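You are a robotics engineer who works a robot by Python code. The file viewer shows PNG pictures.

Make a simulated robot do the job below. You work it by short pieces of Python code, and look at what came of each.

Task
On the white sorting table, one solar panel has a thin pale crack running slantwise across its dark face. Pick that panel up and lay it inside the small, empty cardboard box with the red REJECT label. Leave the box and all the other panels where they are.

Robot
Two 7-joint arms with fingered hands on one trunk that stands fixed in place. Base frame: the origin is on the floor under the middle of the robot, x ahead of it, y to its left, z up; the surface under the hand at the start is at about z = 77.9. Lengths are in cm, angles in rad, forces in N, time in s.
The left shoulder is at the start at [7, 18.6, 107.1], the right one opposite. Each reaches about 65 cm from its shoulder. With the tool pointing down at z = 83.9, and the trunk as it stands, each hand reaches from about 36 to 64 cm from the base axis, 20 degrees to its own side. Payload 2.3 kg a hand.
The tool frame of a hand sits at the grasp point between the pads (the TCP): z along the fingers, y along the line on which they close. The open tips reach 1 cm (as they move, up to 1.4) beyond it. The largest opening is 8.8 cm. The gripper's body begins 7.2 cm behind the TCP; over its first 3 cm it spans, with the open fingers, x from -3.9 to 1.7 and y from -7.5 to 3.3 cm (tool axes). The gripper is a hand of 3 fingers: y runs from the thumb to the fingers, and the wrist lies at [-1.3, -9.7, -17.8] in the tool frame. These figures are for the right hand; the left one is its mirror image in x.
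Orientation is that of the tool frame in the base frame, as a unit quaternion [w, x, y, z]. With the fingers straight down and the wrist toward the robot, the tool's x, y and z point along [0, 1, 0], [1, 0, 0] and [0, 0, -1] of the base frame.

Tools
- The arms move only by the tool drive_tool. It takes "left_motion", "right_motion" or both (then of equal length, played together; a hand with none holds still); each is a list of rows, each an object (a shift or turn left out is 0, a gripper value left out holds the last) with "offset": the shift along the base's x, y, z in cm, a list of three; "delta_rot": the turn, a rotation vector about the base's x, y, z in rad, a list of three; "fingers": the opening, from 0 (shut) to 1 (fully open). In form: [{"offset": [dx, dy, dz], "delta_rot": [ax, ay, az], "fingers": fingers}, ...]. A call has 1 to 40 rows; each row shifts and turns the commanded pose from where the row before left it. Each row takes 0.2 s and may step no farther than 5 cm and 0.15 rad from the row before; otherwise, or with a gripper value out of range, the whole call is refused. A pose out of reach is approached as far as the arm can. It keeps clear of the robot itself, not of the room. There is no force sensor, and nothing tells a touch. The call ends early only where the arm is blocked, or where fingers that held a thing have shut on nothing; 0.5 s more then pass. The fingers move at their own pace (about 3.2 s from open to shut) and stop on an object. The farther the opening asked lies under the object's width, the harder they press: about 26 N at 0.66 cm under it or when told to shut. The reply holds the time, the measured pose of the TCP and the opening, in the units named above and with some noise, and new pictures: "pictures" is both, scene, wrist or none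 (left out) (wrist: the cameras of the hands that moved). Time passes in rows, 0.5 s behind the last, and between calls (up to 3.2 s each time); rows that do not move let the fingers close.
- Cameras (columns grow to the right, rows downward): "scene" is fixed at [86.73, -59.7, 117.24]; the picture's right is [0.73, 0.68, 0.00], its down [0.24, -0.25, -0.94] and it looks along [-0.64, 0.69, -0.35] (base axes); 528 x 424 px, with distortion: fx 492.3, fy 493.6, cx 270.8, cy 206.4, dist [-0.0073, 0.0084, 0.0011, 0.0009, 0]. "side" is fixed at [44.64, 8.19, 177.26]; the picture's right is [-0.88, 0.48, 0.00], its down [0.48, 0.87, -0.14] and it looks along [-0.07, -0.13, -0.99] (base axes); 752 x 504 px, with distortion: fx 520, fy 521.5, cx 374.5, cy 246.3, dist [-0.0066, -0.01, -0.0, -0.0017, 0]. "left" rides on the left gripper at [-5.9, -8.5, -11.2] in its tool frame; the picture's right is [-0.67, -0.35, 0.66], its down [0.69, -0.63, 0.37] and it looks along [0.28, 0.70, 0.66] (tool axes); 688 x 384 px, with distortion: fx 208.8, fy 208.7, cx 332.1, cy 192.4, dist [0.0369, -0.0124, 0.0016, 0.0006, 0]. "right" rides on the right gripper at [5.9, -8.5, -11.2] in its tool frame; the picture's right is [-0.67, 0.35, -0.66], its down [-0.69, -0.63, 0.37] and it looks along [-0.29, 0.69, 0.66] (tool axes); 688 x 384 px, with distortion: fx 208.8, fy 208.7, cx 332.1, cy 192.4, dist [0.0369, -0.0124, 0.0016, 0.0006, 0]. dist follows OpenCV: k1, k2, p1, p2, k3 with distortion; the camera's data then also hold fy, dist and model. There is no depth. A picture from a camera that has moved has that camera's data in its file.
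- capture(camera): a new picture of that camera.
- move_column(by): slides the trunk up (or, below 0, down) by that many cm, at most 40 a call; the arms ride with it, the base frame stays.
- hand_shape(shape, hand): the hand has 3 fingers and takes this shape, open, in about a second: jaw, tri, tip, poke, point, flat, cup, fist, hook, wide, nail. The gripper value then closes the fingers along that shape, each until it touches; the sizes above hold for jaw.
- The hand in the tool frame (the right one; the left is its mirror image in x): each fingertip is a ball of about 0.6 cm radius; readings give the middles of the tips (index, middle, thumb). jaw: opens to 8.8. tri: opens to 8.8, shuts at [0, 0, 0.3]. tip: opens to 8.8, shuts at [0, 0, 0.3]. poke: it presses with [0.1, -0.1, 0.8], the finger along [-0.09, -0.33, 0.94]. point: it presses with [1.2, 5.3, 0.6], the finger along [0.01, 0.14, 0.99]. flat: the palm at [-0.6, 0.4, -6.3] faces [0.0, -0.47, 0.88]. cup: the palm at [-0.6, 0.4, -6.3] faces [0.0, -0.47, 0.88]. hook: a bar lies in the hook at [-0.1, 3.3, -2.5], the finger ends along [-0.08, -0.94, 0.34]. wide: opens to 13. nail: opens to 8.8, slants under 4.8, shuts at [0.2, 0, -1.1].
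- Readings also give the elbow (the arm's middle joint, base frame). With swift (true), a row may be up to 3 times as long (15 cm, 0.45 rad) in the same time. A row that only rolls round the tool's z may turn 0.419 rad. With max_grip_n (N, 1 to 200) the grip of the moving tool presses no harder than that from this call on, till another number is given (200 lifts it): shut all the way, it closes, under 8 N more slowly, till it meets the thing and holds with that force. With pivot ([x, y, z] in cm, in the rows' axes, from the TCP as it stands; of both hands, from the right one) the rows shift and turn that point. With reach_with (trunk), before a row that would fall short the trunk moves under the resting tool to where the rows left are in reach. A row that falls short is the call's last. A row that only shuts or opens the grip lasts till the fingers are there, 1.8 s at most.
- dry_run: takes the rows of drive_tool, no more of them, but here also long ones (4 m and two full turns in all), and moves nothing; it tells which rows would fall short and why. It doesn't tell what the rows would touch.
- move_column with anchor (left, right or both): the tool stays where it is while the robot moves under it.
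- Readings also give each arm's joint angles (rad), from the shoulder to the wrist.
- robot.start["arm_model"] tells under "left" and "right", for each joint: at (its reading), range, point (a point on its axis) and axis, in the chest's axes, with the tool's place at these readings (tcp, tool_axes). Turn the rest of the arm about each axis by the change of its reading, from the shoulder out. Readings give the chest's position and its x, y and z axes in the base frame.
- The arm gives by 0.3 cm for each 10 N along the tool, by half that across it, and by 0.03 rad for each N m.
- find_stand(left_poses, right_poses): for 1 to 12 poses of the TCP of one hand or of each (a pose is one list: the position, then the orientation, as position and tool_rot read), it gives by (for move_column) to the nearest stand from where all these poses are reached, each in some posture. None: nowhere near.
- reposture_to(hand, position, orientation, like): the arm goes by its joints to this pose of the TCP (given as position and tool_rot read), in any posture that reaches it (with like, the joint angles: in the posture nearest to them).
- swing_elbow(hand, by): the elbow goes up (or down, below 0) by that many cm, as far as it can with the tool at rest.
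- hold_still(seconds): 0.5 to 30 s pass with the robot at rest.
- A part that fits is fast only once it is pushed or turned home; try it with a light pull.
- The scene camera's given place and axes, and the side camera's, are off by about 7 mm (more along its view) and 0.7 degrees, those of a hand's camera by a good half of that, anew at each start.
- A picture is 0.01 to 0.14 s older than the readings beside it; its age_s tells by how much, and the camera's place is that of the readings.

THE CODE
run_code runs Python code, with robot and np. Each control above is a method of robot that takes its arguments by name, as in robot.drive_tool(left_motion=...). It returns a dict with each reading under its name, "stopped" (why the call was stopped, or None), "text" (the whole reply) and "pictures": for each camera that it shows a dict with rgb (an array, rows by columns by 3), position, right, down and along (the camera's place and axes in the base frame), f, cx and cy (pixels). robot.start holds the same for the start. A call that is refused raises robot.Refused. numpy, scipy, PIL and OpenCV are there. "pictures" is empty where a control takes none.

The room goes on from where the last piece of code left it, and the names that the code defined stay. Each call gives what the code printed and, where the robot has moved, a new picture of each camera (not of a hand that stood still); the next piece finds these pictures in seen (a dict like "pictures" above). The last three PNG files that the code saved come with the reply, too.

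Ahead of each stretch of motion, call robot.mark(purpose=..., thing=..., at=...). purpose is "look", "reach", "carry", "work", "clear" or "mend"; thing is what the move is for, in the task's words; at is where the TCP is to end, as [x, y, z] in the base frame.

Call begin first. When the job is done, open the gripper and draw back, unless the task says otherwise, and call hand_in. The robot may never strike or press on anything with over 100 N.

Request:
begin()

```text
The code runs in /workdir/runs/start0.
clock: 0.0
left_position: [43.62, 7.79, 108.44]
left_tool_rot: [-0.002, 0.707, 0.707, 0.0]
left_width: 8.74
left_shape: jaw
left_fingertips: [[-0.5, 4.94, 0.16], [0.96, 5.01, 0.27], [0.01, -4.96, 0.17]]
left_joint angles: [2.587, 0.382, 1.014, 1.599, 1.927, 1.171, -2.094]
left_elbow: [19.63, 25.5, 125.3]
right_position: [38.91, -23.76, 112.66]
right_tool_rot: [-0.001, 0.707, 0.707, 0.001]
right_width: 8.76
right_shape: jaw
right_fingertips: [[0.46, 4.89, 0.14], [-0.9, 4.91, 0.31], [0.07, -5.01, 0.07]]
right_joint angles: [2.974, 0.846, 0.737, 1.702, -1.117, -1.314, 0.592]
right_elbow: [11.21, -34.55, 122.96]
trunk travel left (down, up): [-62.9, 21.1]
chest position: [0.35, -0.12, 107.23]
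chest axes: [[1.0, -0.0002, -0.0039], [0.0002, 1.0, 0.0012], [0.0039, -0.0012, 1.0]]
at 0 s; pictures: scene, right, left, side
```

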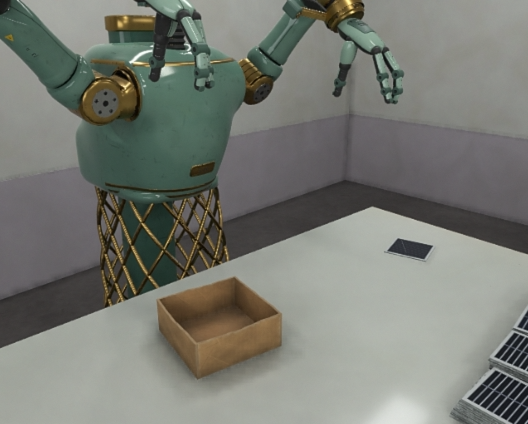

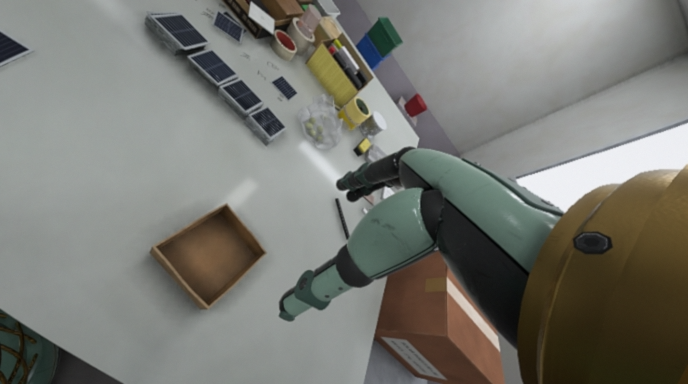

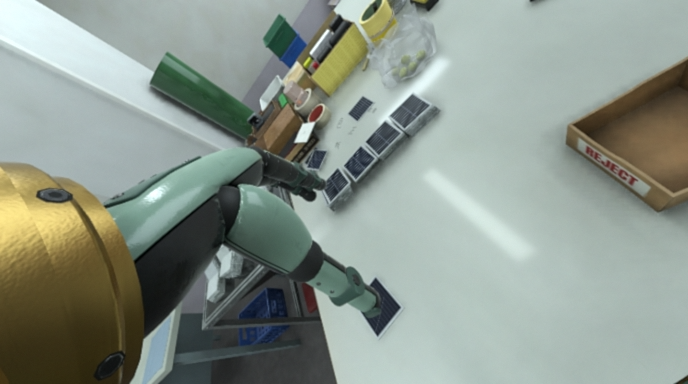

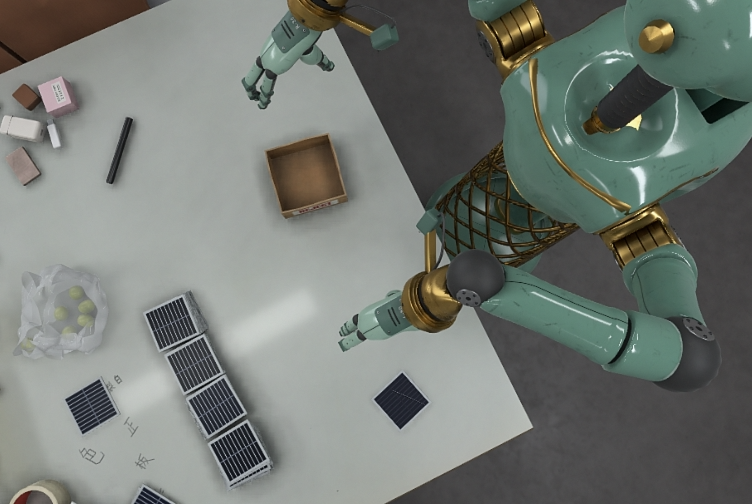

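```python
from PIL import Image
import cv2
P=robot.start['pictures']
for k,v in P.items():
    print(k,{a:b for a,b in v.items() if a!='rgb'})
print(robot.start.keys())
print(robot.start['arm_model'])
def crop(p,x0,y0,x1,y1,s,name):
    im=Image.fromarray(p['rgb'][y0:y1,x0:x1]).resize(((x1-x0)*s,(y1-y0)*s),Image.BICUBIC); im.save(name)
crop(P['side'],360,360,445,445,10,'a.png')
crop(P['scene'],375,225,445,275,12,'b.png')
crop(P['side'],40,280,300,504,4,'c.png')
```

```text
scene {'position': array([ 86.73, -59.7 , 117.24]), 'right': array([0.7327, 0.6805, 0.    ]), 'down': array([ 0.2354, -0.2535, -0.9383]), 'along': array([-0.6385,  0.6875, -0.3459]), 'f': 492.3, 'cx': 270.8, 'cy': 206.4, 'fy': 493.6, 'dist': array([-0.0073,  0.0084,  0.0011,  0.0009,  0.    ]), 'model': 'radial', 'age_s': 0.067}
right {'position': array([ 30.23, -17.88, 124.01]), 'right': array([ 0.3499, -0.6714,  0.6533]), 'down': array([-0.6308, -0.6845, -0.3657]), 'along': array([ 0.6926, -0.2842, -0.6629]), 'f': 208.8, 'cx': 332.1, 'cy': 192.4, 'fy': 208.7, 'dist': array([ 0.0369, -0.0124,  0.0016,  0.0006,  0.    ]), 'model': 'radial', 'age_s': 0.037}
left {'position': array([ 35.11,   1.95, 119.7 ]), 'right': array([-0.3485, -0.67  , -0.6555]), 'down': array([-0.6299,  0.6852, -0.3656]), 'along': array([ 0.6942,  0.2855, -0.6609]), 'f': 208.8, 'cx': 332.1, 'cy': 192.4, 'fy': 208.7, 'dist': array([ 0.0369, -0.0124,  0.0016,  0.0006,  0.    ]), 'model': 'radial', 'age_s': 0.018}
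side {'position': array([ 44.64,   8.19, 177.26]), 'right': array([-0.8761,  0.4821,  0.    ]), 'down': array([ 0.4771,  0.867 , -0.1441]), 'along': array([-0.0695, -0.1262, -0.9896]), 'f': 520.0, 'cx': 374.5, 'cy': 246.3, 'fy': 521.5, 'dist': array([-0.0066, -0.01  , -0.    , -0.0017,  0.    ]), 'model': 'radial', 'age_s': 0.085}
dict_keys(['stopped', 'text', 'clock', 'left_position', 'left_tool_rot', 'left_width', 'left_shape', 'left_fingertips', 'left_joint angles', 'left_elbow', 'right_position', 'right_tool_rot', 'right_width', 'right_shape', 'right_fingertips', 'right_joint angles', 'right_elbow', 'trunk travel left (down, up)', 'chest position', 'chest axes', 'pictures', 'arm_model'])
{'left': {'at': [2.58623, 0.38258, 1.01456, 1.59855, 1.92772, 1.17181, -2.09457], 'range': [[-1.15192, 2.96706], [-0.40143, 2.56563], [-2.56563, 2.56563], [0.03491, 2.51327], [-2.86234, 2.86234], [-2.00713, 2.00713], [-3.00197, 3.00197]], 'point': [[6.58, 13.35, -0.02], [6.58, 18.72, -0.03], [9.92, 21.29, 5.4], [19.12, 25.47, 18.03], [24.35, 20.89, 19.66], [33.0, 9.43, 19.27], [36.34, 9.43, 14.9]], 'axis': [[0.0, -1.0, 0.0012], [-0.8517, 0.0006, 0.524], [-0.4861, -0.3743, -0.7897], [0.62, 0.4891, -0.6135], [-0.6021, 0.7979, 0.0276], [0.6879, 0.5009, 0.5252], [-0.6073, 0.001, 0.7945]], 'slides': [False, False, False, False, False, False, False], 'tcp': [42.81, 8.14, 1.55], 'tool_axes': [[0.0, 1.0, -0.0013], [1.0, 0.0, 0.0069], [0.0069, -0.0013, -1.0]]}, 'right': {'at': [2.97334, 0.84648, 0.73635, 1.70239, -1.11614, -1.31441, 0.59219], 'range': [[-1.15192, 2.96706], [-0.40143, 2.56563], [-2.56563, 2.56563], [0.03491, 2.51327], [-2.86234, 2.86234], [-2.00713, 2.00713], [-3.00197, 3.00197]], 'point': [[6.58, -13.09, 0.01], [6.58, -18.46, 0.02], [7.32, -23.6, 4.51], [10.93, -34.56, 15.86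], [16.78, -32.48, 19.39], [28.15, -24.73, 23.49], [31.49, -24.73, 19.12]], 'axis': [[0.0, -1.0, 0.0012], [0.9865, -0.0002, -0.1636], [0.1084, -0.7482, 0.6545], [-0.5717, 0.4917, 0.6568], [0.792, 0.5398, 0.2853], [0.4435, -0.8298, 0.3388], [0.6067, -0.0002, -0.7949]], 'slides': [False, False, False, False, False, False, False], 'tcp': [37.95, -23.47, 5.77], 'tool_axes': [[0.0002, 1.0, -0.0001], [1.0, -0.0002, 0.0062], [0.0062, -0.0001, -1.0]]}}
at 0 s; pictures: a.png, b.png, c.png
```

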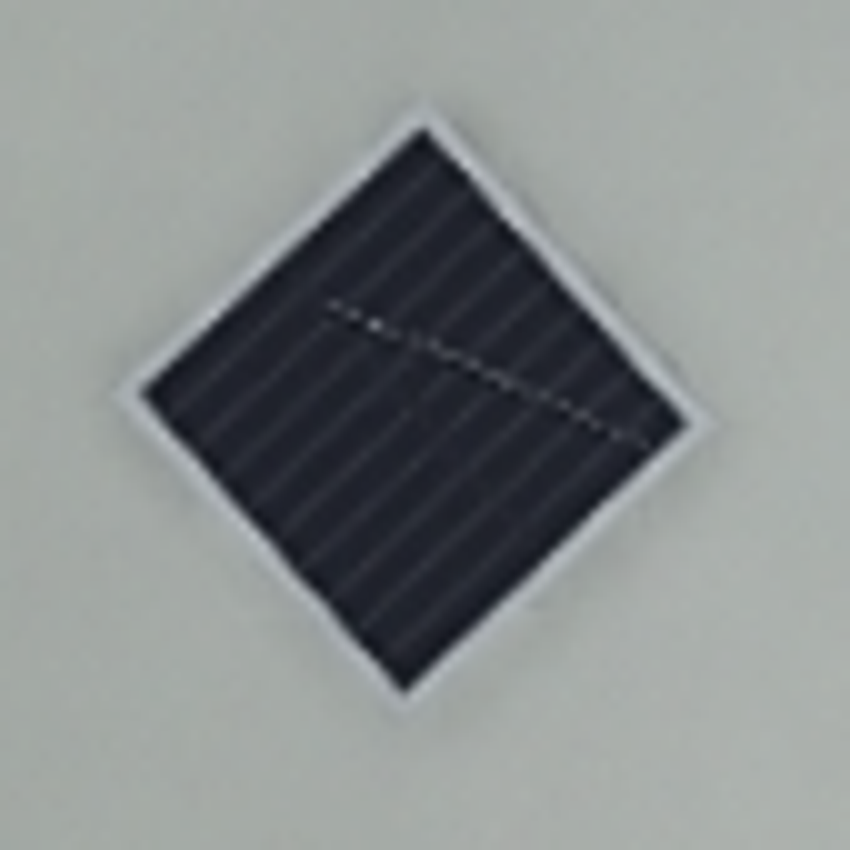

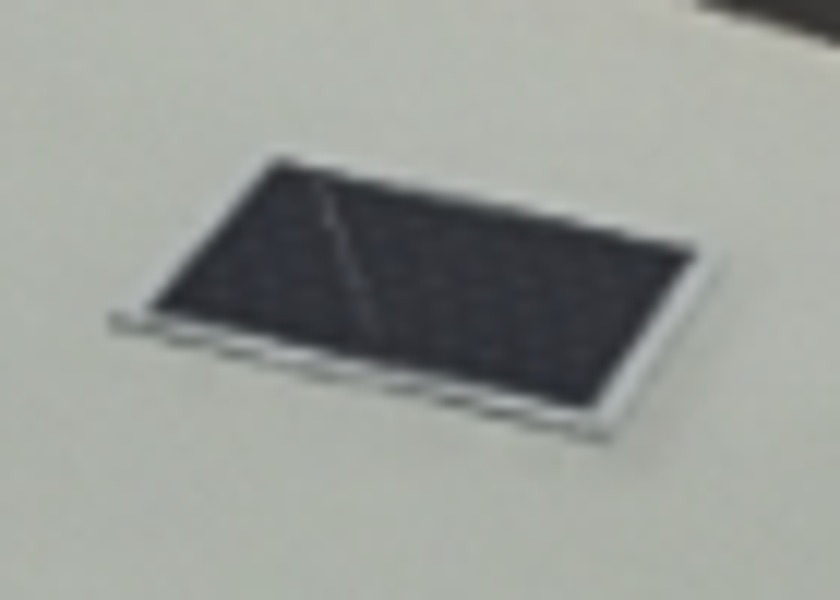

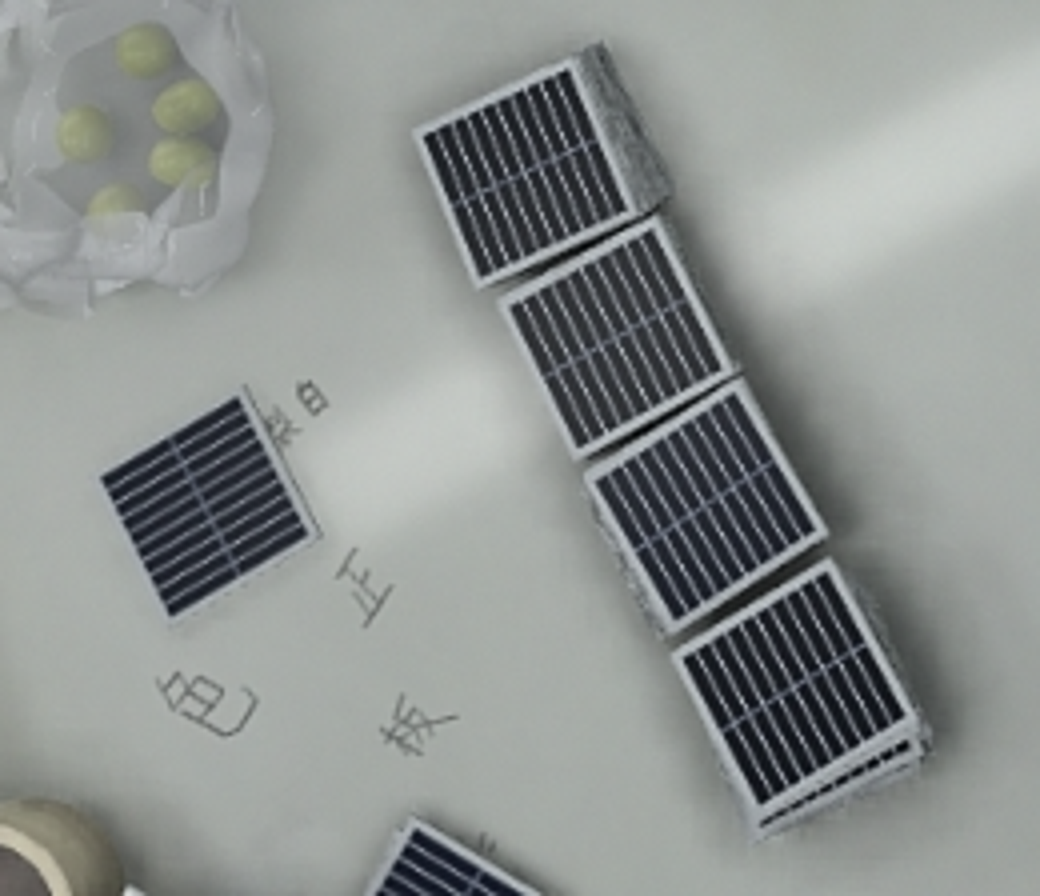

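```python
def ray(p,u,v):
    K=np.array([[p['f'],0,p['cx']],[0,p.get('fy',p['f']),p['cy']],[0,0,1]])
    x,y=cv2.undistortPoints(np.array([[[u,v]]],float),K,np.array(p['dist']))[0,0]
    d=x*np.array(p['right'])+y*np.array(p['down'])+np.array(p['along'])
    return np.array(p['position']),d/np.linalg.norm(d)
def onz(p,u,v,z):
    o,d=ray(p,u,v); return o+d*(z-o[2])/d[2]
def proj(p,X):
    X=np.atleast_2d(X)-np.array(p['position'])
    c=np.stack([X@p['right'],X@p['down'],X@p['along']],1)
    K=np.array([[p['f'],0,p['cx']],[0,p.get('fy',p['f']),p['cy']],[0,0,1]])
    return cv2.projectPoints(c,np.zeros(3),np.zeros(3),K,np.array(p['dist']))[0][:,0]
def tri(rs):
    A=np.zeros((3,3));b=np.zeros(3)
    for o,d in rs:
        M=np.eye(3)-np.outer(d,d);A+=M;b+=M@o
    X=np.linalg.solve(A,b)
    return X,[round(float(np.linalg.norm(np.cross(X-o,d))),2) for o,d in rs]
np.set_printoptions(precision=2,suppress=True)
def un(x,y,x0,y0,s): return (x0+(x+.5)/s-.5,y0+(y+.5)/s-.5)
sd=[un(*q,360,360,10) for q in [(424,97),(718,425),(403,720),(110,392)]]
sc=[un(*q,375,225,12) for q in [(110,314),(266,147),(732,243),(610,428)]]
C=np.array([onz(P['side'],*q,78.2) for q in sd]); print(C, C.mean(0))
print([np.linalg.norm(C[i]-C[(i+1)%4]) for i in range(4)])
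C2=np.array([onz(P['scene'],*q,78.2) for q in sc]); print(C2, C2.mean(0))
print([np.linalg.norm(C2[i]-C2[(i+1)%4]) for i in range(4)])
for a,b in zip(sd,sc): print(tri([ray(P['side'],*a),ray(P['scene'],*b)]))
crop(P['side'],255,120,360,230,9,'a.png')
crop(P['scene'],145,265,295,390,7,'b.png')
crop(P['left'],330,260,420,350,10,'c.png')
```

```text
[[44.32 18.24 78.2 ]
 [42.44 26.02 78.2 ]
 [50.09 27.77 78.2 ]
 [51.99 20.08 78.2 ]] [47.21 23.03 78.2 ]
[np.float64(8.004097797194612), np.float64(7.840688824205278), np.float64(7.930063486347676), np.float64(7.890956670468531)]
[[45.93 14.81 78.2 ]
 [44.49 22.12 78.2 ]
 [51.76 23.78 78.2 ]
 [53.37 16.41 78.2 ]] [48.89 19.28 78.2 ]
[np.float64(7.45501115196477), np.float64(7.457837479957819), np.float64(7.548788684599695), np.float64(7.6048642017581125)]
(array([44.18, 18.34, 76.4 ]), [0.16, 0.16])
(array([42.36, 26.36, 76.19]), [0.05, 0.05])
(array([50.08, 28.11, 76.22]), [0.13, 0.13])
(array([51.94, 20.2 , 76.33]), [0.22, 0.22])
at 0 s; pictures: a.png, b.png, c.png
```

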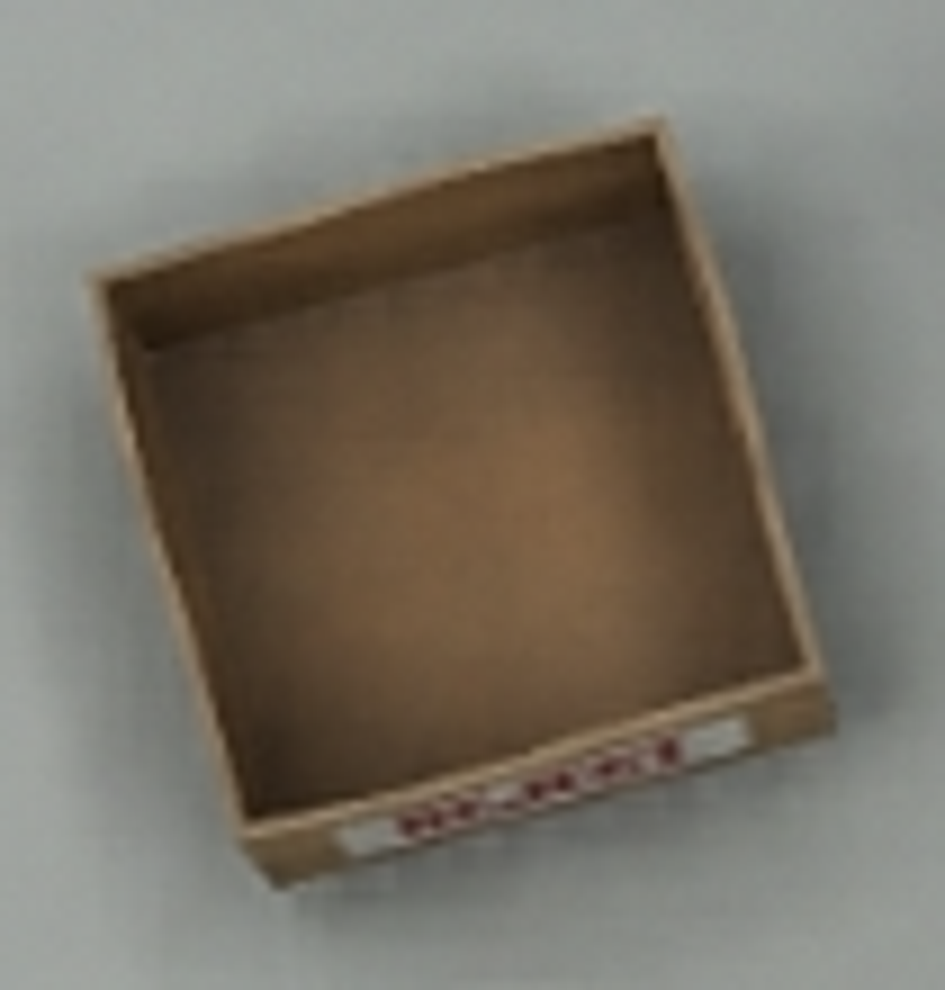

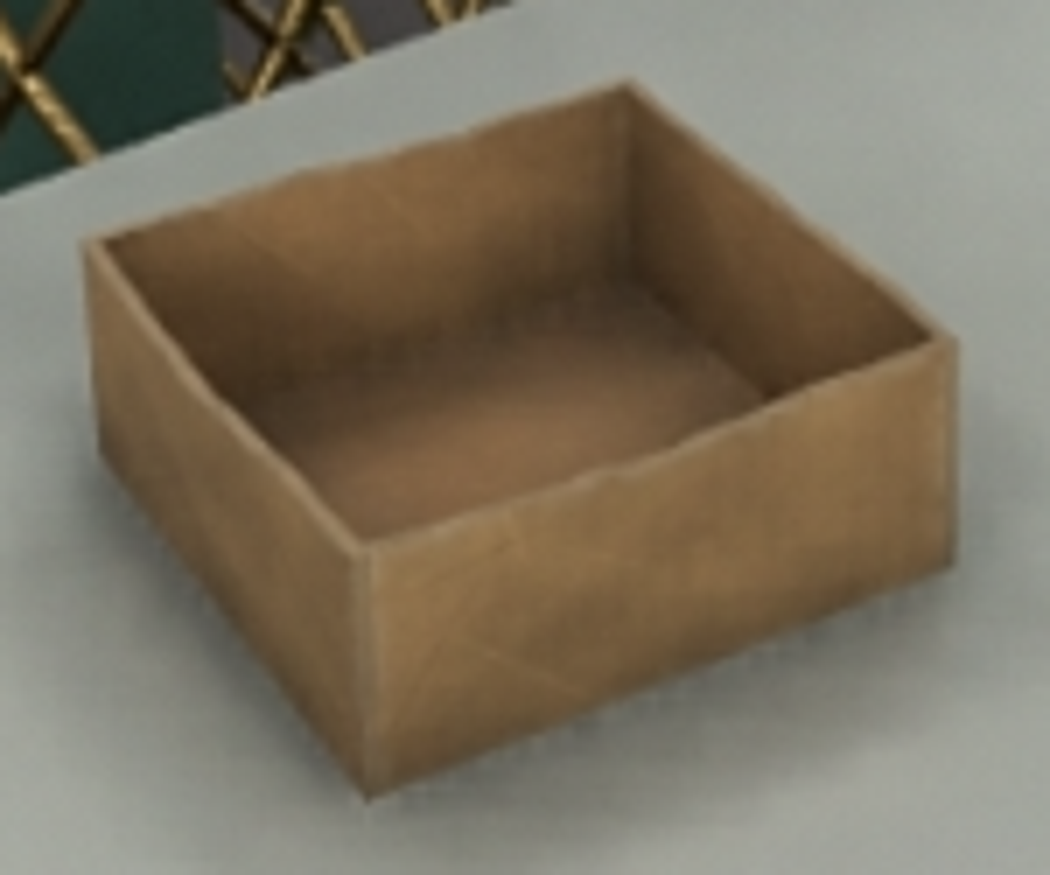

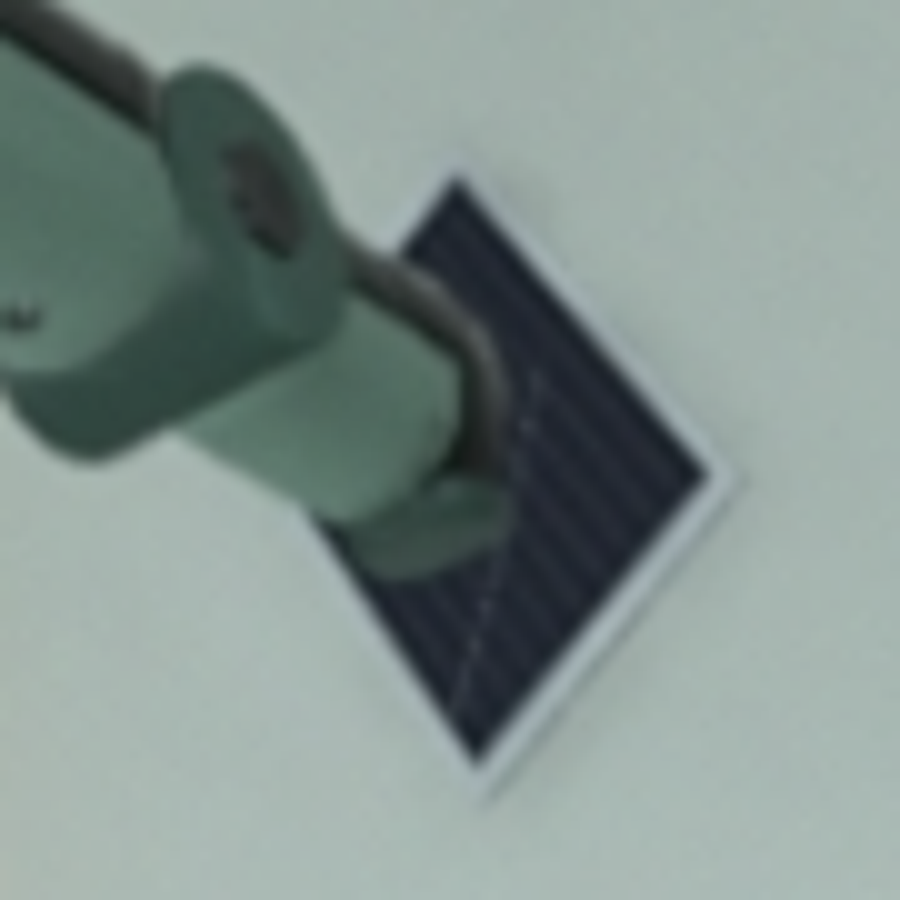

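```python
crop(P['left'],555,50,688,220,6,'a.png')
crop(P['right'],140,195,275,320,7,'b.png')
crop(P['right'],0,0,300,160,4,'c.png')
```

```text
at 0 s; pictures: a.png, b.png, c.png
```

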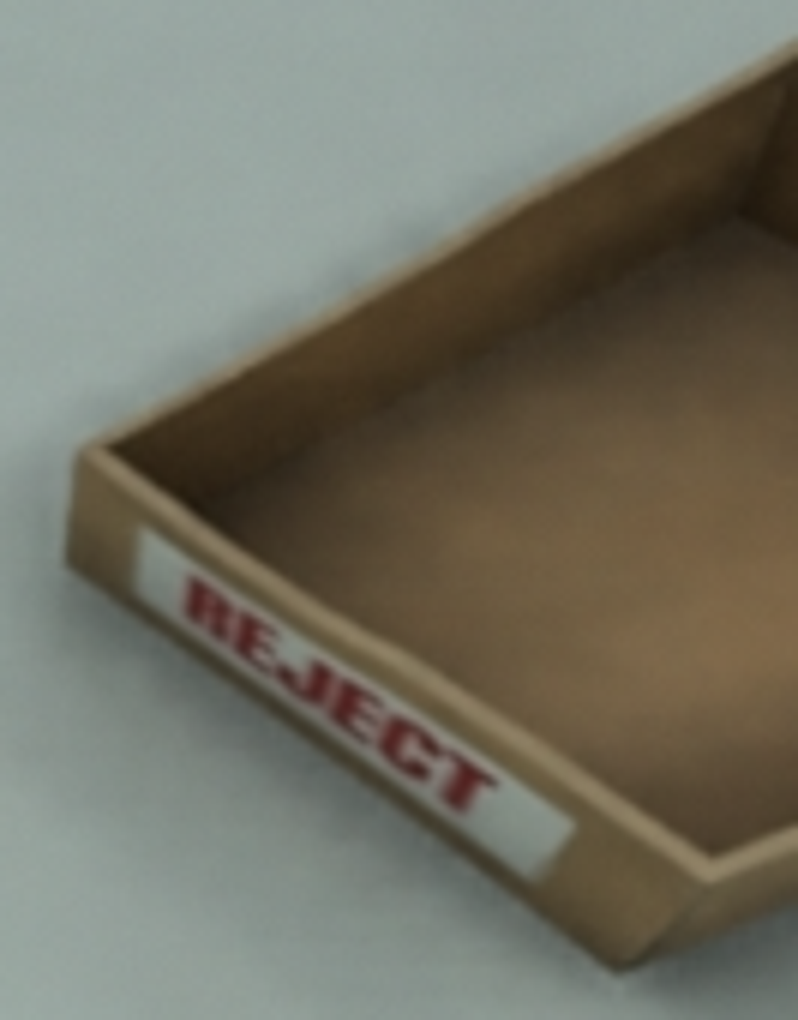

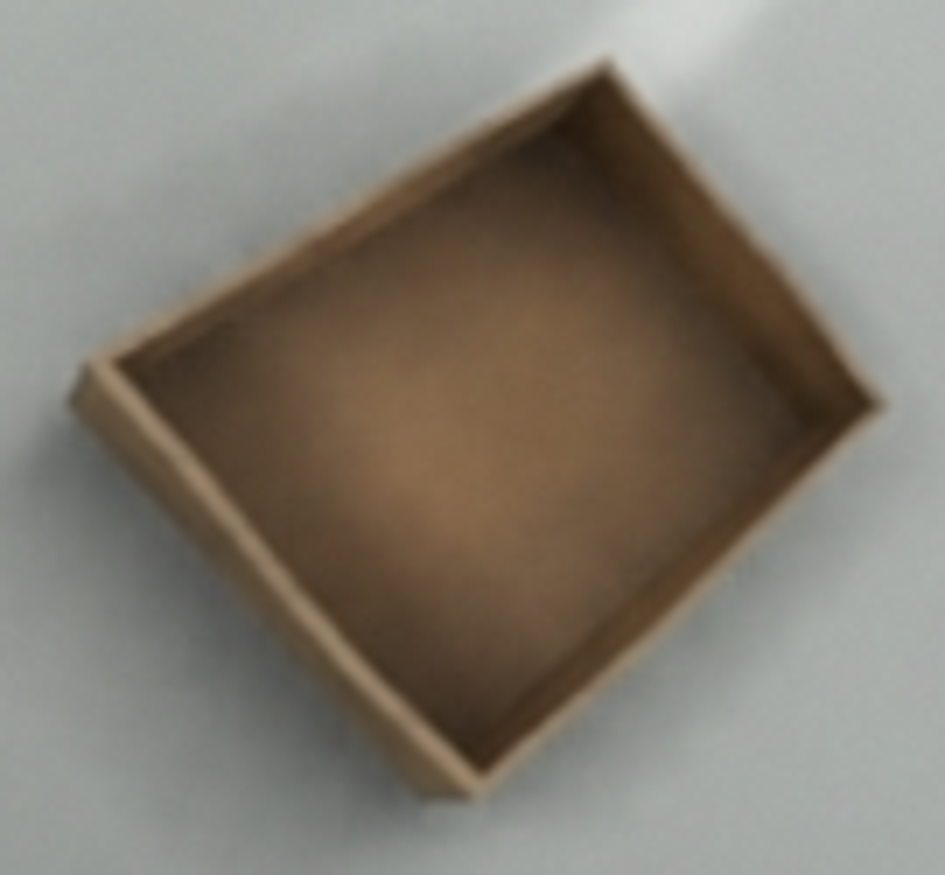

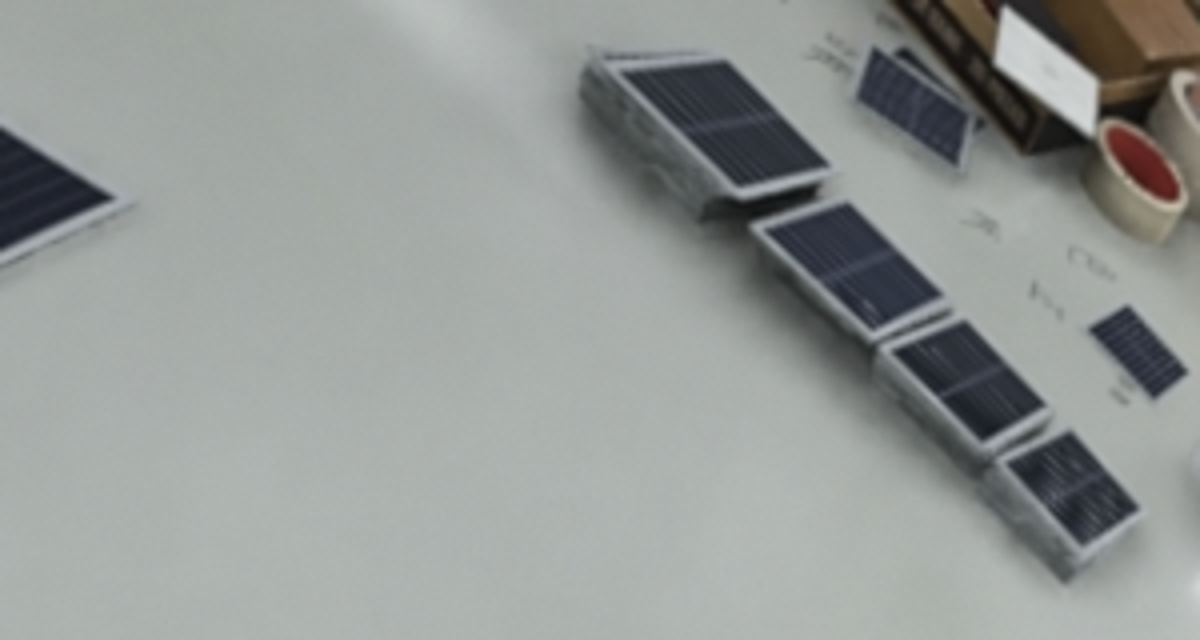

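```python
from scipy.spatial.transform import Rotation as R
def Rq(q): return R.from_quat([q[1],q[2],q[3],q[0]])
def tips(r,h): return np.array(r[h+'_position'])+Rq(r[h+'_tool_rot']).apply(np.array(r[h+'_fingertips']))
def cropm(p,x0,y0,x1,y1,s,name,pts=None,uv=None):
    im=np.array(Image.fromarray(p['rgb'][y0:y1,x0:x1]).resize(((x1-x0)*s,(y1-y0)*s),Image.BICUBIC))
    q=[] if pts is None else list(proj(p,pts))
    if uv is not None:q+=list(uv)
    for u,v in q:
        cv2.drawMarker(im,(int(round((u-x0+.5)*s-.5)),int(round((v-y0+.5)*s-.5))),(255,0,0),cv2.MARKER_CROSS,10,1)
    if name: Image.fromarray(im).save(name)
    return im
S=robot.start
T=np.vstack([tips(S,'left'),tips(S,'right')]);print(T)
print(proj(P['side'],T),proj(P['scene'],T))
cropm(P['scene'],135,20,420,120,5,'a.png',T)
cropm(P['side'],230,30,350,120,8,'b.png',T)
cropm(P['side'],325,280,425,360,9,'c.png',T);
```

```text
[[ 48.56   7.29 108.26]
 [ 48.63   8.75 108.16]
 [ 38.66   7.8  108.28]
 [ 43.8  -23.3  112.52]
 [ 43.82 -24.66 112.35]
 [ 33.9  -23.69 112.59]]
[[344.95 330.76]
 [349.82 340.93]
 [412.7  297.49]
 [264.11 105.62]
 [259.55  97.62]
 [329.35  68.62]] [[388.72  88.78]
 [394.04  88.67]
 [336.54  83.3 ]
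 [210.07  70.57]
 [200.64  73.06]
 [154.73  65.46]]
at 0 s; pictures: a.png, b.png, c.png
```

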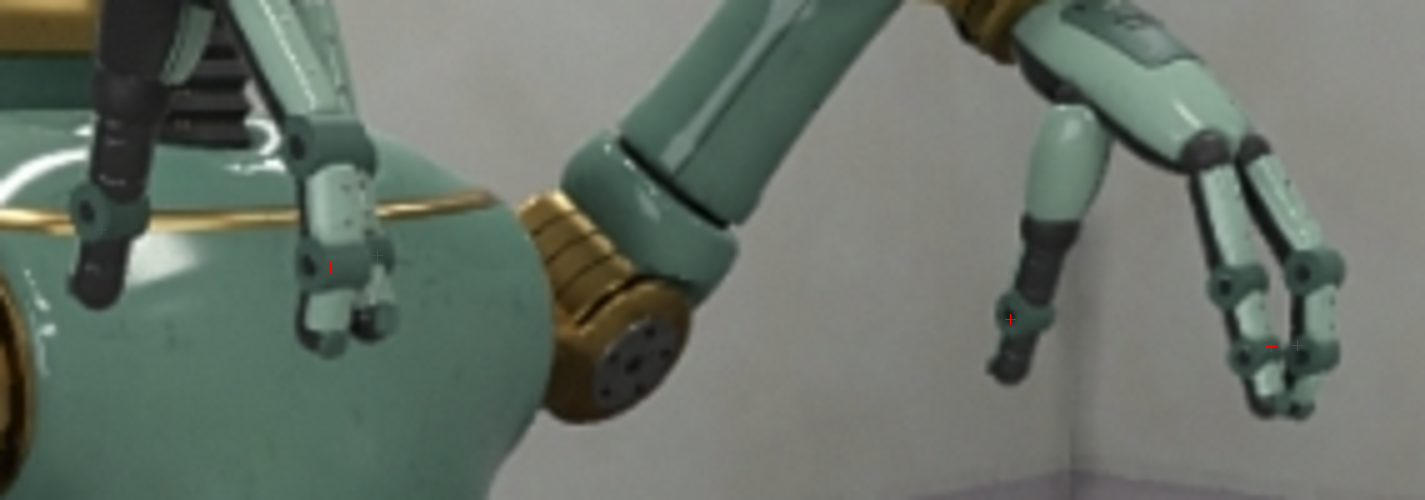

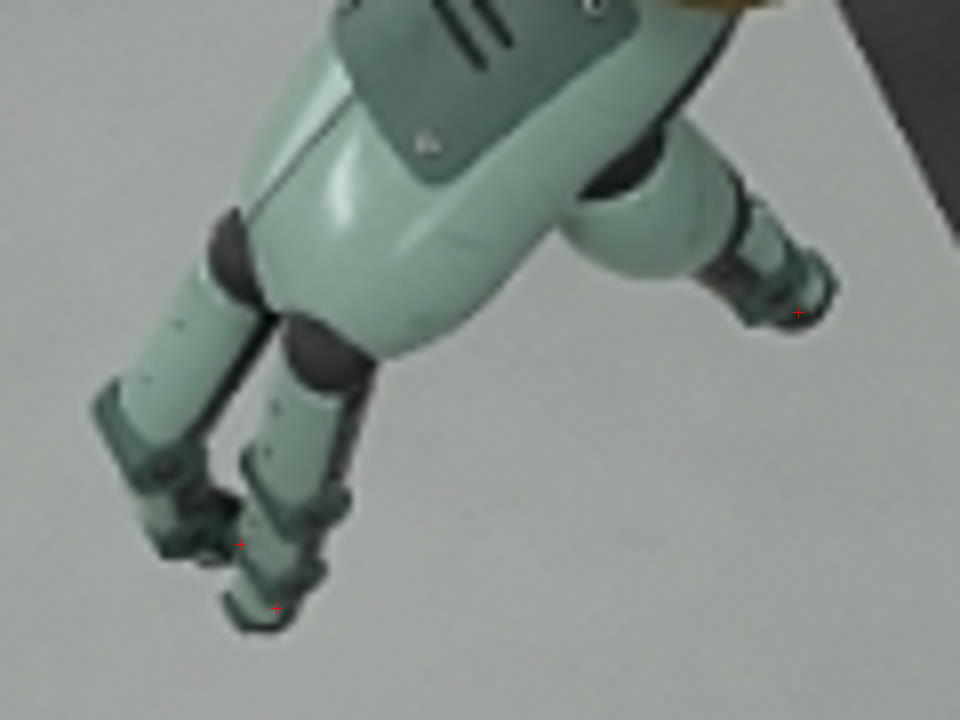

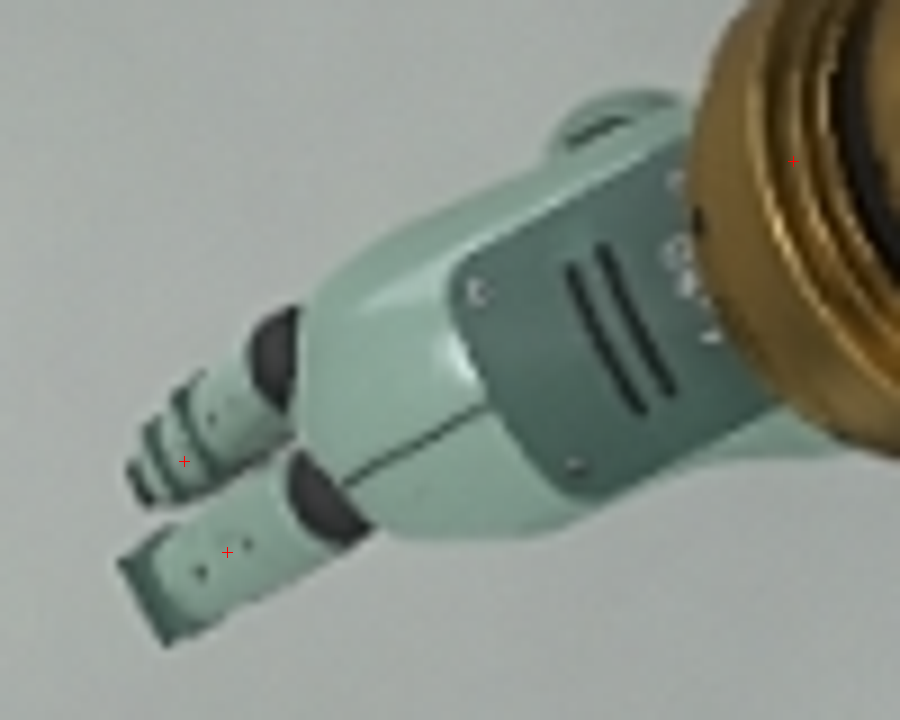

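```python
cropm(P['left'],270,140,410,340,5,'a.png',T[:3])
cropm(P['right'],265,150,405,340,5,'b.png',T[3:])
cropm(P['left'],310,80,450,220,7,'c.png');
```

```text
at 0 s; pictures: a.png, b.png, c.png
```

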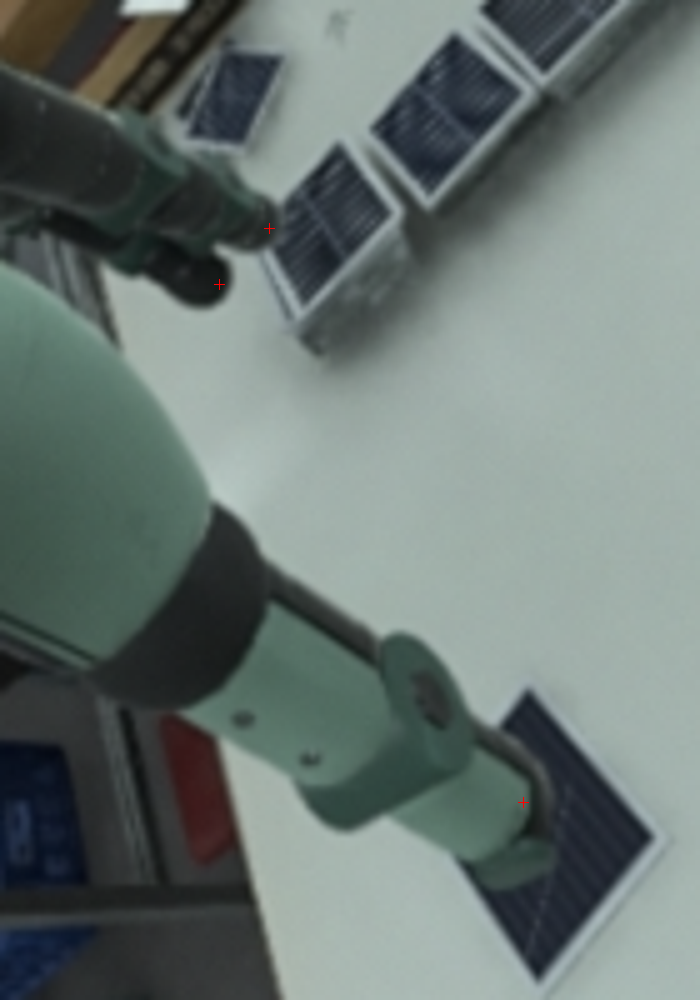

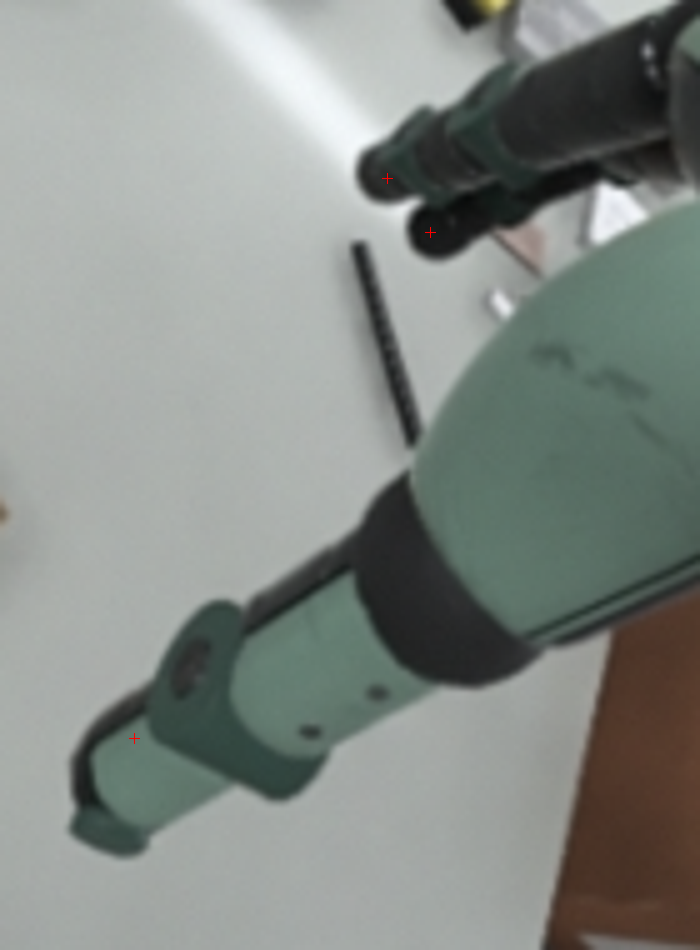

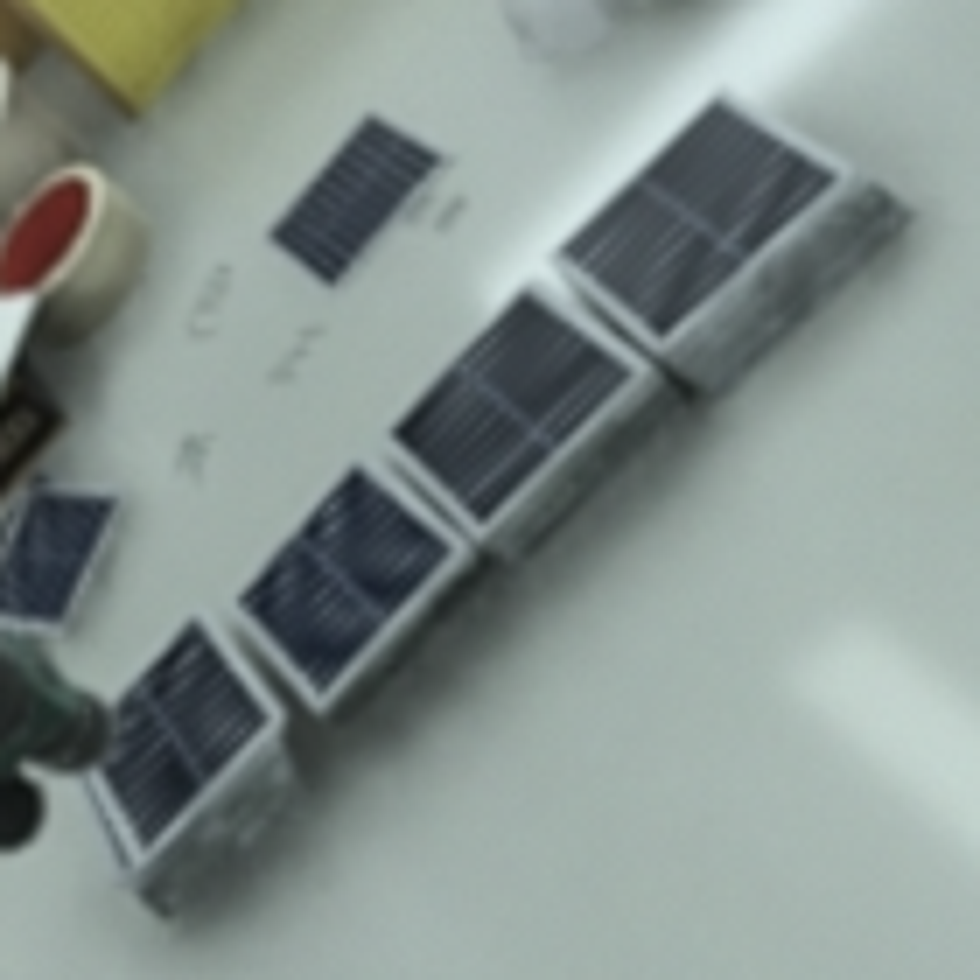

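```python
from scipy.optimize import least_squares
views={'side':('side',P['side']),'scene':('scene',P['scene']),'left':('left',P['left']),'right':('right',P['right'])}
obs=[] # view, point, uv, sigma
def add(view,cr,d,sig=0.5):
    for n,q in d.items(): obs.append((view,n,un(*q,*cr),sig))
add('side',(255,120,9),dict(A=(84,274),B=(237,840),C=(826,676),D=(665,116),B0=(278,892),C0=(836,730)))
add('scene',(145,265,7),dict(A=(365,552),B=(957,338),C=(628,78),D=(82,240),A0=(368,803),B0=(955,567),D0=(100,457)))
add('right',(140,195,7),dict(A=(887,405),B=(607,55),C=(92,357),D=(478,798),C0=(68,404),D0=(425,797)))
add('left',(555,50,6),dict(B=(82,447),C=(710,882),B0=(66,567),C0=(620,976)),0.8)
add('side',(360,360,10),dict(q0=(423,124),q1=(692,424),q2=(404,696),q3=(137,394)),.3)
add('scene',(375,225,12),dict(q0=(146,311),q1=(275,158),q2=(700,251),q3=(592,409)),.4)
add('left',(330,260,10),dict(q0=(711,473),q1=(476,770),q3=(458,174)),.4)
add('right',(0,0,4),dict(q3=(117,199)),.7)
add('side',(40,280,4),dict(f0=(241,396),f1=(311,533),f2=(171,618),f3=(101,479),s30=(737,390),s31=(815,532),s32=(673,624),s33=(594,478),s10=(569,67),s11=(628,208),s12=(484,279),s13=(422,135),s40=(828,570),s41=(909,716),s42=(761,806),s43=(682,658)))
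add('left',(310,80,7),dict(f0=(442,158),f1=(331,287),f2=(270,236),f3=(372,114),s30=(451,549),s31=(321,692),s32=(238,602),s33=(358,466),s10=(838,177),s11=(661,338),s12=(560,254),s13=(720,97),s40=(271,717),s41=(143,850),s43=(197,620)))
add('right',(0,0,4),dict(f0=(1153,399),f1=(1089,329),f2=(1128,305),f3=(1187,371),s30=(872,332),s31=(764,231),s32=(846,202),s33=(943,295),s10=(1083,547),s11=(1005,463),s12=(1070,431),s13=(1139,508),s40=(737,187),s41=(618,70),s42=(725,59),s43=(829,165)))
add('side',(0,0,1),dict(tc=(533,427)),1); add('scene',(0,0,1),dict(tc=(372,206.5)),1)
known={n:T[i] for i,n in enumerate(['li','lm','lt','ri','rm','rt'])}
add('scene',(135,20,5),dict(li=(1265,398),lm=(1298,400),lt=(1008,365),ri=(372,318),rm=(322,332),rt=(96,285)),1)
add('side',(230,30,8),dict(ri=(260,598),rm=(210,530),rt=(800,298)),1.2)
add('left',(270,140,5),dict(li=(250,221),lm=(203,279)),1.5)
add('right',(265,150,5),dict(ri=(386,173),rm=(437,231)),1.5)
def corr(p,c):
    # c: shift and rotation in the camera's axes
    M=np.stack([p['right'],p['down'],p['along']],1)
    M2=M@R.from_rotvec(c[3:]).as_matrix()
    q=dict(p); q['position']=np.array(p['position'])+M@c[:3]; q['right'],q['down'],q['along']=M2.T
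    return q
cams=['side','scene','left','right']
def solve(zsig=0.3):
    names=sorted({o[1] for o in obs}-set(known))
    X0=[tri([ray(views[v][1],*uv) for v,n,uv,s in obs if n==m])[0] for m in names]
    def unpack(x):
        cc={c:x[6*i:6*i+6] for i,c in enumerate(cams)}
        X=dict(zip(names,x[25:].reshape(-1,3)));X.update(known)
        return cc,x[24],X
    byv={v:[o for o in obs if o[0]==v] for v in views}
    def res(x):
        cc,zt,X=unpack(x);r=[]
        for v,(c,p) in views.items():
            oo=byv[v]
            if not oo: continue
            e=(proj(corr(p,cc[c]),np.array([X[o[1]] for o in oo]))-np.array([o[2] for o in oo]))/np.array([o[3] for o in oo])[:,None]
            r+=list(e.ravel())
        for c in cams:
            k=1 if c in('side','scene') else .55
            r+=list(cc[c]/(k*np.array([.5,.5,.9,.01,.01,.01])))
        r.append((zt-77.9)/zsig)
        for n in ['A0','B0','C0','D0','tc']: r.append((X[n][2]-zt)/.08)
        for n in ['q0','q1','q2','q3','f0','f1','f2','f3']: r.append((X[n][2]-zt-.28)/.08)
        return np.array(r)
    s=least_squares(res,np.r_[np.zeros(24),77.9,np.ravel(X0)],loss='soft_l1',f_scale=2)
    print('rms',np.sqrt(np.mean(s.fun**2)),'max',np.abs(s.fun).max())
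    return unpack(s.x)
for zs in (3,.15):
    cc,zt,X=solve(zs)
    print(zt,{c:np.r_[v[:3],np.degrees(v[3:])] for c,v in cc.items()})
    for n in 'A B C D A0 B0 C0 D0 q0 q1 q2 q3 tc'.split(): print(n,X[n])
C=np.array([onz(corr(P['side'],cc['side']),*q,zt+.28) for q in sd]); print(C, C.mean(0))
print([np.linalg.norm(C[i]-C[(i+1)%4]) for i in range(4)])
```

```text
Traceback (most recent call last):
  File "code6", line 57, in <module>
    cc,zt,X=solve(zs)
            ~~~~~^^^^
  File "code6", line 33, in solve
    X0=[tri([ray(views[v][1],*uv) for v,n,uv,s in obs if n==m])[0] for m in names]
        ~~~^^^^^^^^^^^^^^^^^^^^^^^^^^^^^^^^^^^^^^^^^^^^^^^^^^^^
  File "code2", line 18, in tri
    X=np.linalg.solve(A,b)
numpy.linalg.LinAlgError: Singular matrix
at 0 s; pictures: none, as the robot has not moved
```

```python
obs[:]=[o for o in obs if o[1]!='A0']
def solve(zsig=0.3):
    names=sorted({o[1] for o in obs}-set(known))
    X0=[tri([ray(views[v][1],*uv) for v,n,uv,s in obs if n==m])[0] for m in names]
    def unpack(x):
        cc={c:x[6*i:6*i+6] for i,c in enumerate(cams)}
        X=dict(zip(names,x[25:].reshape(-1,3)));X.update(known)
        return cc,x[24],X
    byv={v:[o for o in obs if o[0]==v] for v in views}
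    def res(x):
        cc,zt,X=unpack(x);r=[]
        for v,(c,p) in views.items():
            oo=byv[v]
            if not oo: continue
            e=(proj(corr(p,cc[c]),np.array([X[o[1]] for o in oo]))-np.array([o[2] for o in oo]))/np.array([o[3] for o in oo])[:,None]
            r+=list(e.ravel())
        for c in cams:
            k=1 if c in('side','scene') else .55
            r+=list(cc[c]/(k*np.array([.5,.5,.9,.01,.01,.01])))
        r.append((zt-77.9)/zsig)
        for n in ['B0','C0','D0','tc']: r.append((X[n][2]-zt)/.08)
        for n in ['q0','q1','q2','q3','f0','f1','f2','f3']: r.append((X[n][2]-zt-.28)/.08)
        return np.array(r)
    s=least_squares(res,np.r_[np.zeros(24),77.9,np.ravel(X0)],loss='soft_l1',f_scale=2)
    print('rms',np.sqrt(np.mean(s.fun**2)),'max',np.abs(s.fun).max())
    return unpack(s.x)
for zs in (3,.15):
    cc,zt,X=solve(zs)
    print(zt,{c:np.r_[v[:3],np.degrees(v[3:])] for c,v in cc.items()})
    for n in 'A B C D B0 C0 D0 q0 q1 q2 q3 tc'.split(): print(n,X[n])
C=np.array([onz(corr(P['side'],cc['side']),*q,zt+.28) for q in sd]); print(C, C.mean(0))
print([np.linalg.norm(C[i]-C[(i+1)%4]) for i in range(4)])
```

```text
rms 0.5033726967644547 max 1.6655458268683612
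78.11416034669216 {'side': array([-0.27, -0.01,  0.69, -0.03,  0.33,  0.05]), 'scene': array([ 0.73, -0.83, -0.24,  0.49, -0.42, -0.48]), 'left': array([ 0.31,  0.1 ,  0.13,  0.03, -0.11, -0.06]), 'right': array([-0.02, -0.08,  0.28, -0.51,  0.01,  0.1 ])}
A [ 47.08 -29.31  83.22]
B [ 49.8  -17.33  83.18]
C [ 37.74 -14.58  83.17]
D [ 34.93 -26.66  83.13]
B0 [ 49.8 -17.3  78.1]
C0 [ 37.69 -14.6   78.12]
D0 [ 34.95 -26.68  78.15]
q0 [44.34 18.66 78.4 ]
q1 [42.65 25.7  78.38]
q2 [49.58 27.32 78.35]
q3 [51.23 20.31 78.4 ]
tc [28.15 38.92 78.11]
rms 0.5078068168444696 max 1.7336588856128432
77.99121926753732 {'side': array([-0.26, -0.  ,  0.58, -0.05,  0.33,  0.05]), 'scene': array([ 0.77, -0.87, -0.39,  0.42, -0.44, -0.5 ]), 'left': array([ 0.32,  0.11,  0.14, -0.  , -0.14, -0.04]), 'right': array([-0.02, -0.08,  0.27, -0.53,  0.  ,  0.09])}
A [ 47.1  -29.33  83.13]
B [ 49.82 -17.32  83.09]
C [ 37.74 -14.58  83.07]
D [ 34.92 -26.68  83.04]
B0 [ 49.82 -17.29  77.99]
C0 [ 37.69 -14.6   78.  ]
D0 [ 34.94 -26.7   78.03]
q0 [44.35 18.75 78.28]
q1 [42.65 25.81 78.26]
q2 [49.6  27.42 78.23]
q3 [51.26 20.4  78.28]
tc [28.12 39.05 77.99]
[[44.07 18.32 78.27]
 [42.22 26.06 78.27]
 [49.82 27.79 78.27]
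 [51.7  20.13 78.27]] [46.95 23.07 78.27]
[np.float64(7.961679850535263), np.float64(7.792896511857577), np.float64(7.88572175939301), np.float64(7.8400398772478255)]
at 0 s; pictures: none, as the robot has not moved
```

```python
R0=R.from_matrix(np.array([[0,1,0],[1,0,0],[0,0,-1]]).T)
def ori(yaw,pitch=0,roll=0):
    # pitch>0: wrist leans back toward the thumb side; roll>0: wrist leans to the hand's left (+y at yaw 0)
    return R.from_euler('z',yaw,degrees=True)*R.from_euler('y',-pitch,degrees=True)*R.from_euler('x',-roll,degrees=True)*R0
def quat(r): x,y,z,w=r.as_quat(); return [float(w),float(x),float(y),float(z)]
def pose(p,r): return [float(a) for a in p]+quat(r)
pick=pose([46.96,23.08,78.8],ori(13.3))
print(robot.find_stand(left_poses=[pick])['text'])
bc=np.mean([X[n] for n in 'ABCD'],0);print(bc)
bu=np.array([np.cos(np.radians(-12.7)),np.sin(np.radians(-12.7)),0]);bv=np.array([-bu[1],bu[0],0])
for yaw in (-5,-13,-23,-33):
  for pitch,roll in ((0,0),(6,0),(10,0),(6,4)):
    p=bc+bv*0.8; p[2]=79.6
    w=p+ori(yaw,pitch,roll).apply([1.3,-9.7,-17.8])
    r=robot.find_stand(left_poses=[pick,pose(p,ori(yaw,pitch,roll)),pose(p+[0,0,7],ori(yaw,pitch,roll))])
    print(yaw,pitch,roll,w,round(np.linalg.norm(w[:2]-[6.93,18.6]),1),r['text'][:200])
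```

```text
by: 0.0
[ 42.39 -21.98  83.08]
-5 0 0 [ 33.02 -19.06  97.4 ] 45.8 by: None
-5 6 0 [ 31.22 -18.9   96.29] 44.7 by: None
-5 10 0 [ 30.09 -18.8   95.45] 44.0 by: None
-5 6 4 [ 31.34 -17.67  96.16] 43.7 by: None
-13 0 0 [ 33.41 -17.75  97.4 ] 45.0 by: None
-13 6 0 [ 31.65 -17.34  96.29] 43.6 by: None
-13 10 0 [ 30.54 -17.09  95.45] 42.8 by: None
-13 6 4 [ 31.94 -16.14  96.16] 42.8 by: None
-23 0 0 [ 34.15 -16.21  97.4 ] 44.2 by: None
-23 6 0 [ 32.49 -15.51  96.29] 42.6 by: None
-23 10 0 [ 31.44 -15.06  95.45] 41.6 by: None
-23 6 4 [ 32.98 -14.37  96.16] 42.0 by: None
-33 0 0 [ 35.14 -14.83  97.4 ] 43.7 by: None
-33 6 0 [ 33.63 -13.84  96.29] 42.0 by: None
-33 10 0 [ 32.67 -13.22  95.45] 40.9 by: None
-33 6 4 [ 34.31 -12.81  96.16] 41.7 by: None
at 0 s; pictures: scene, side
```

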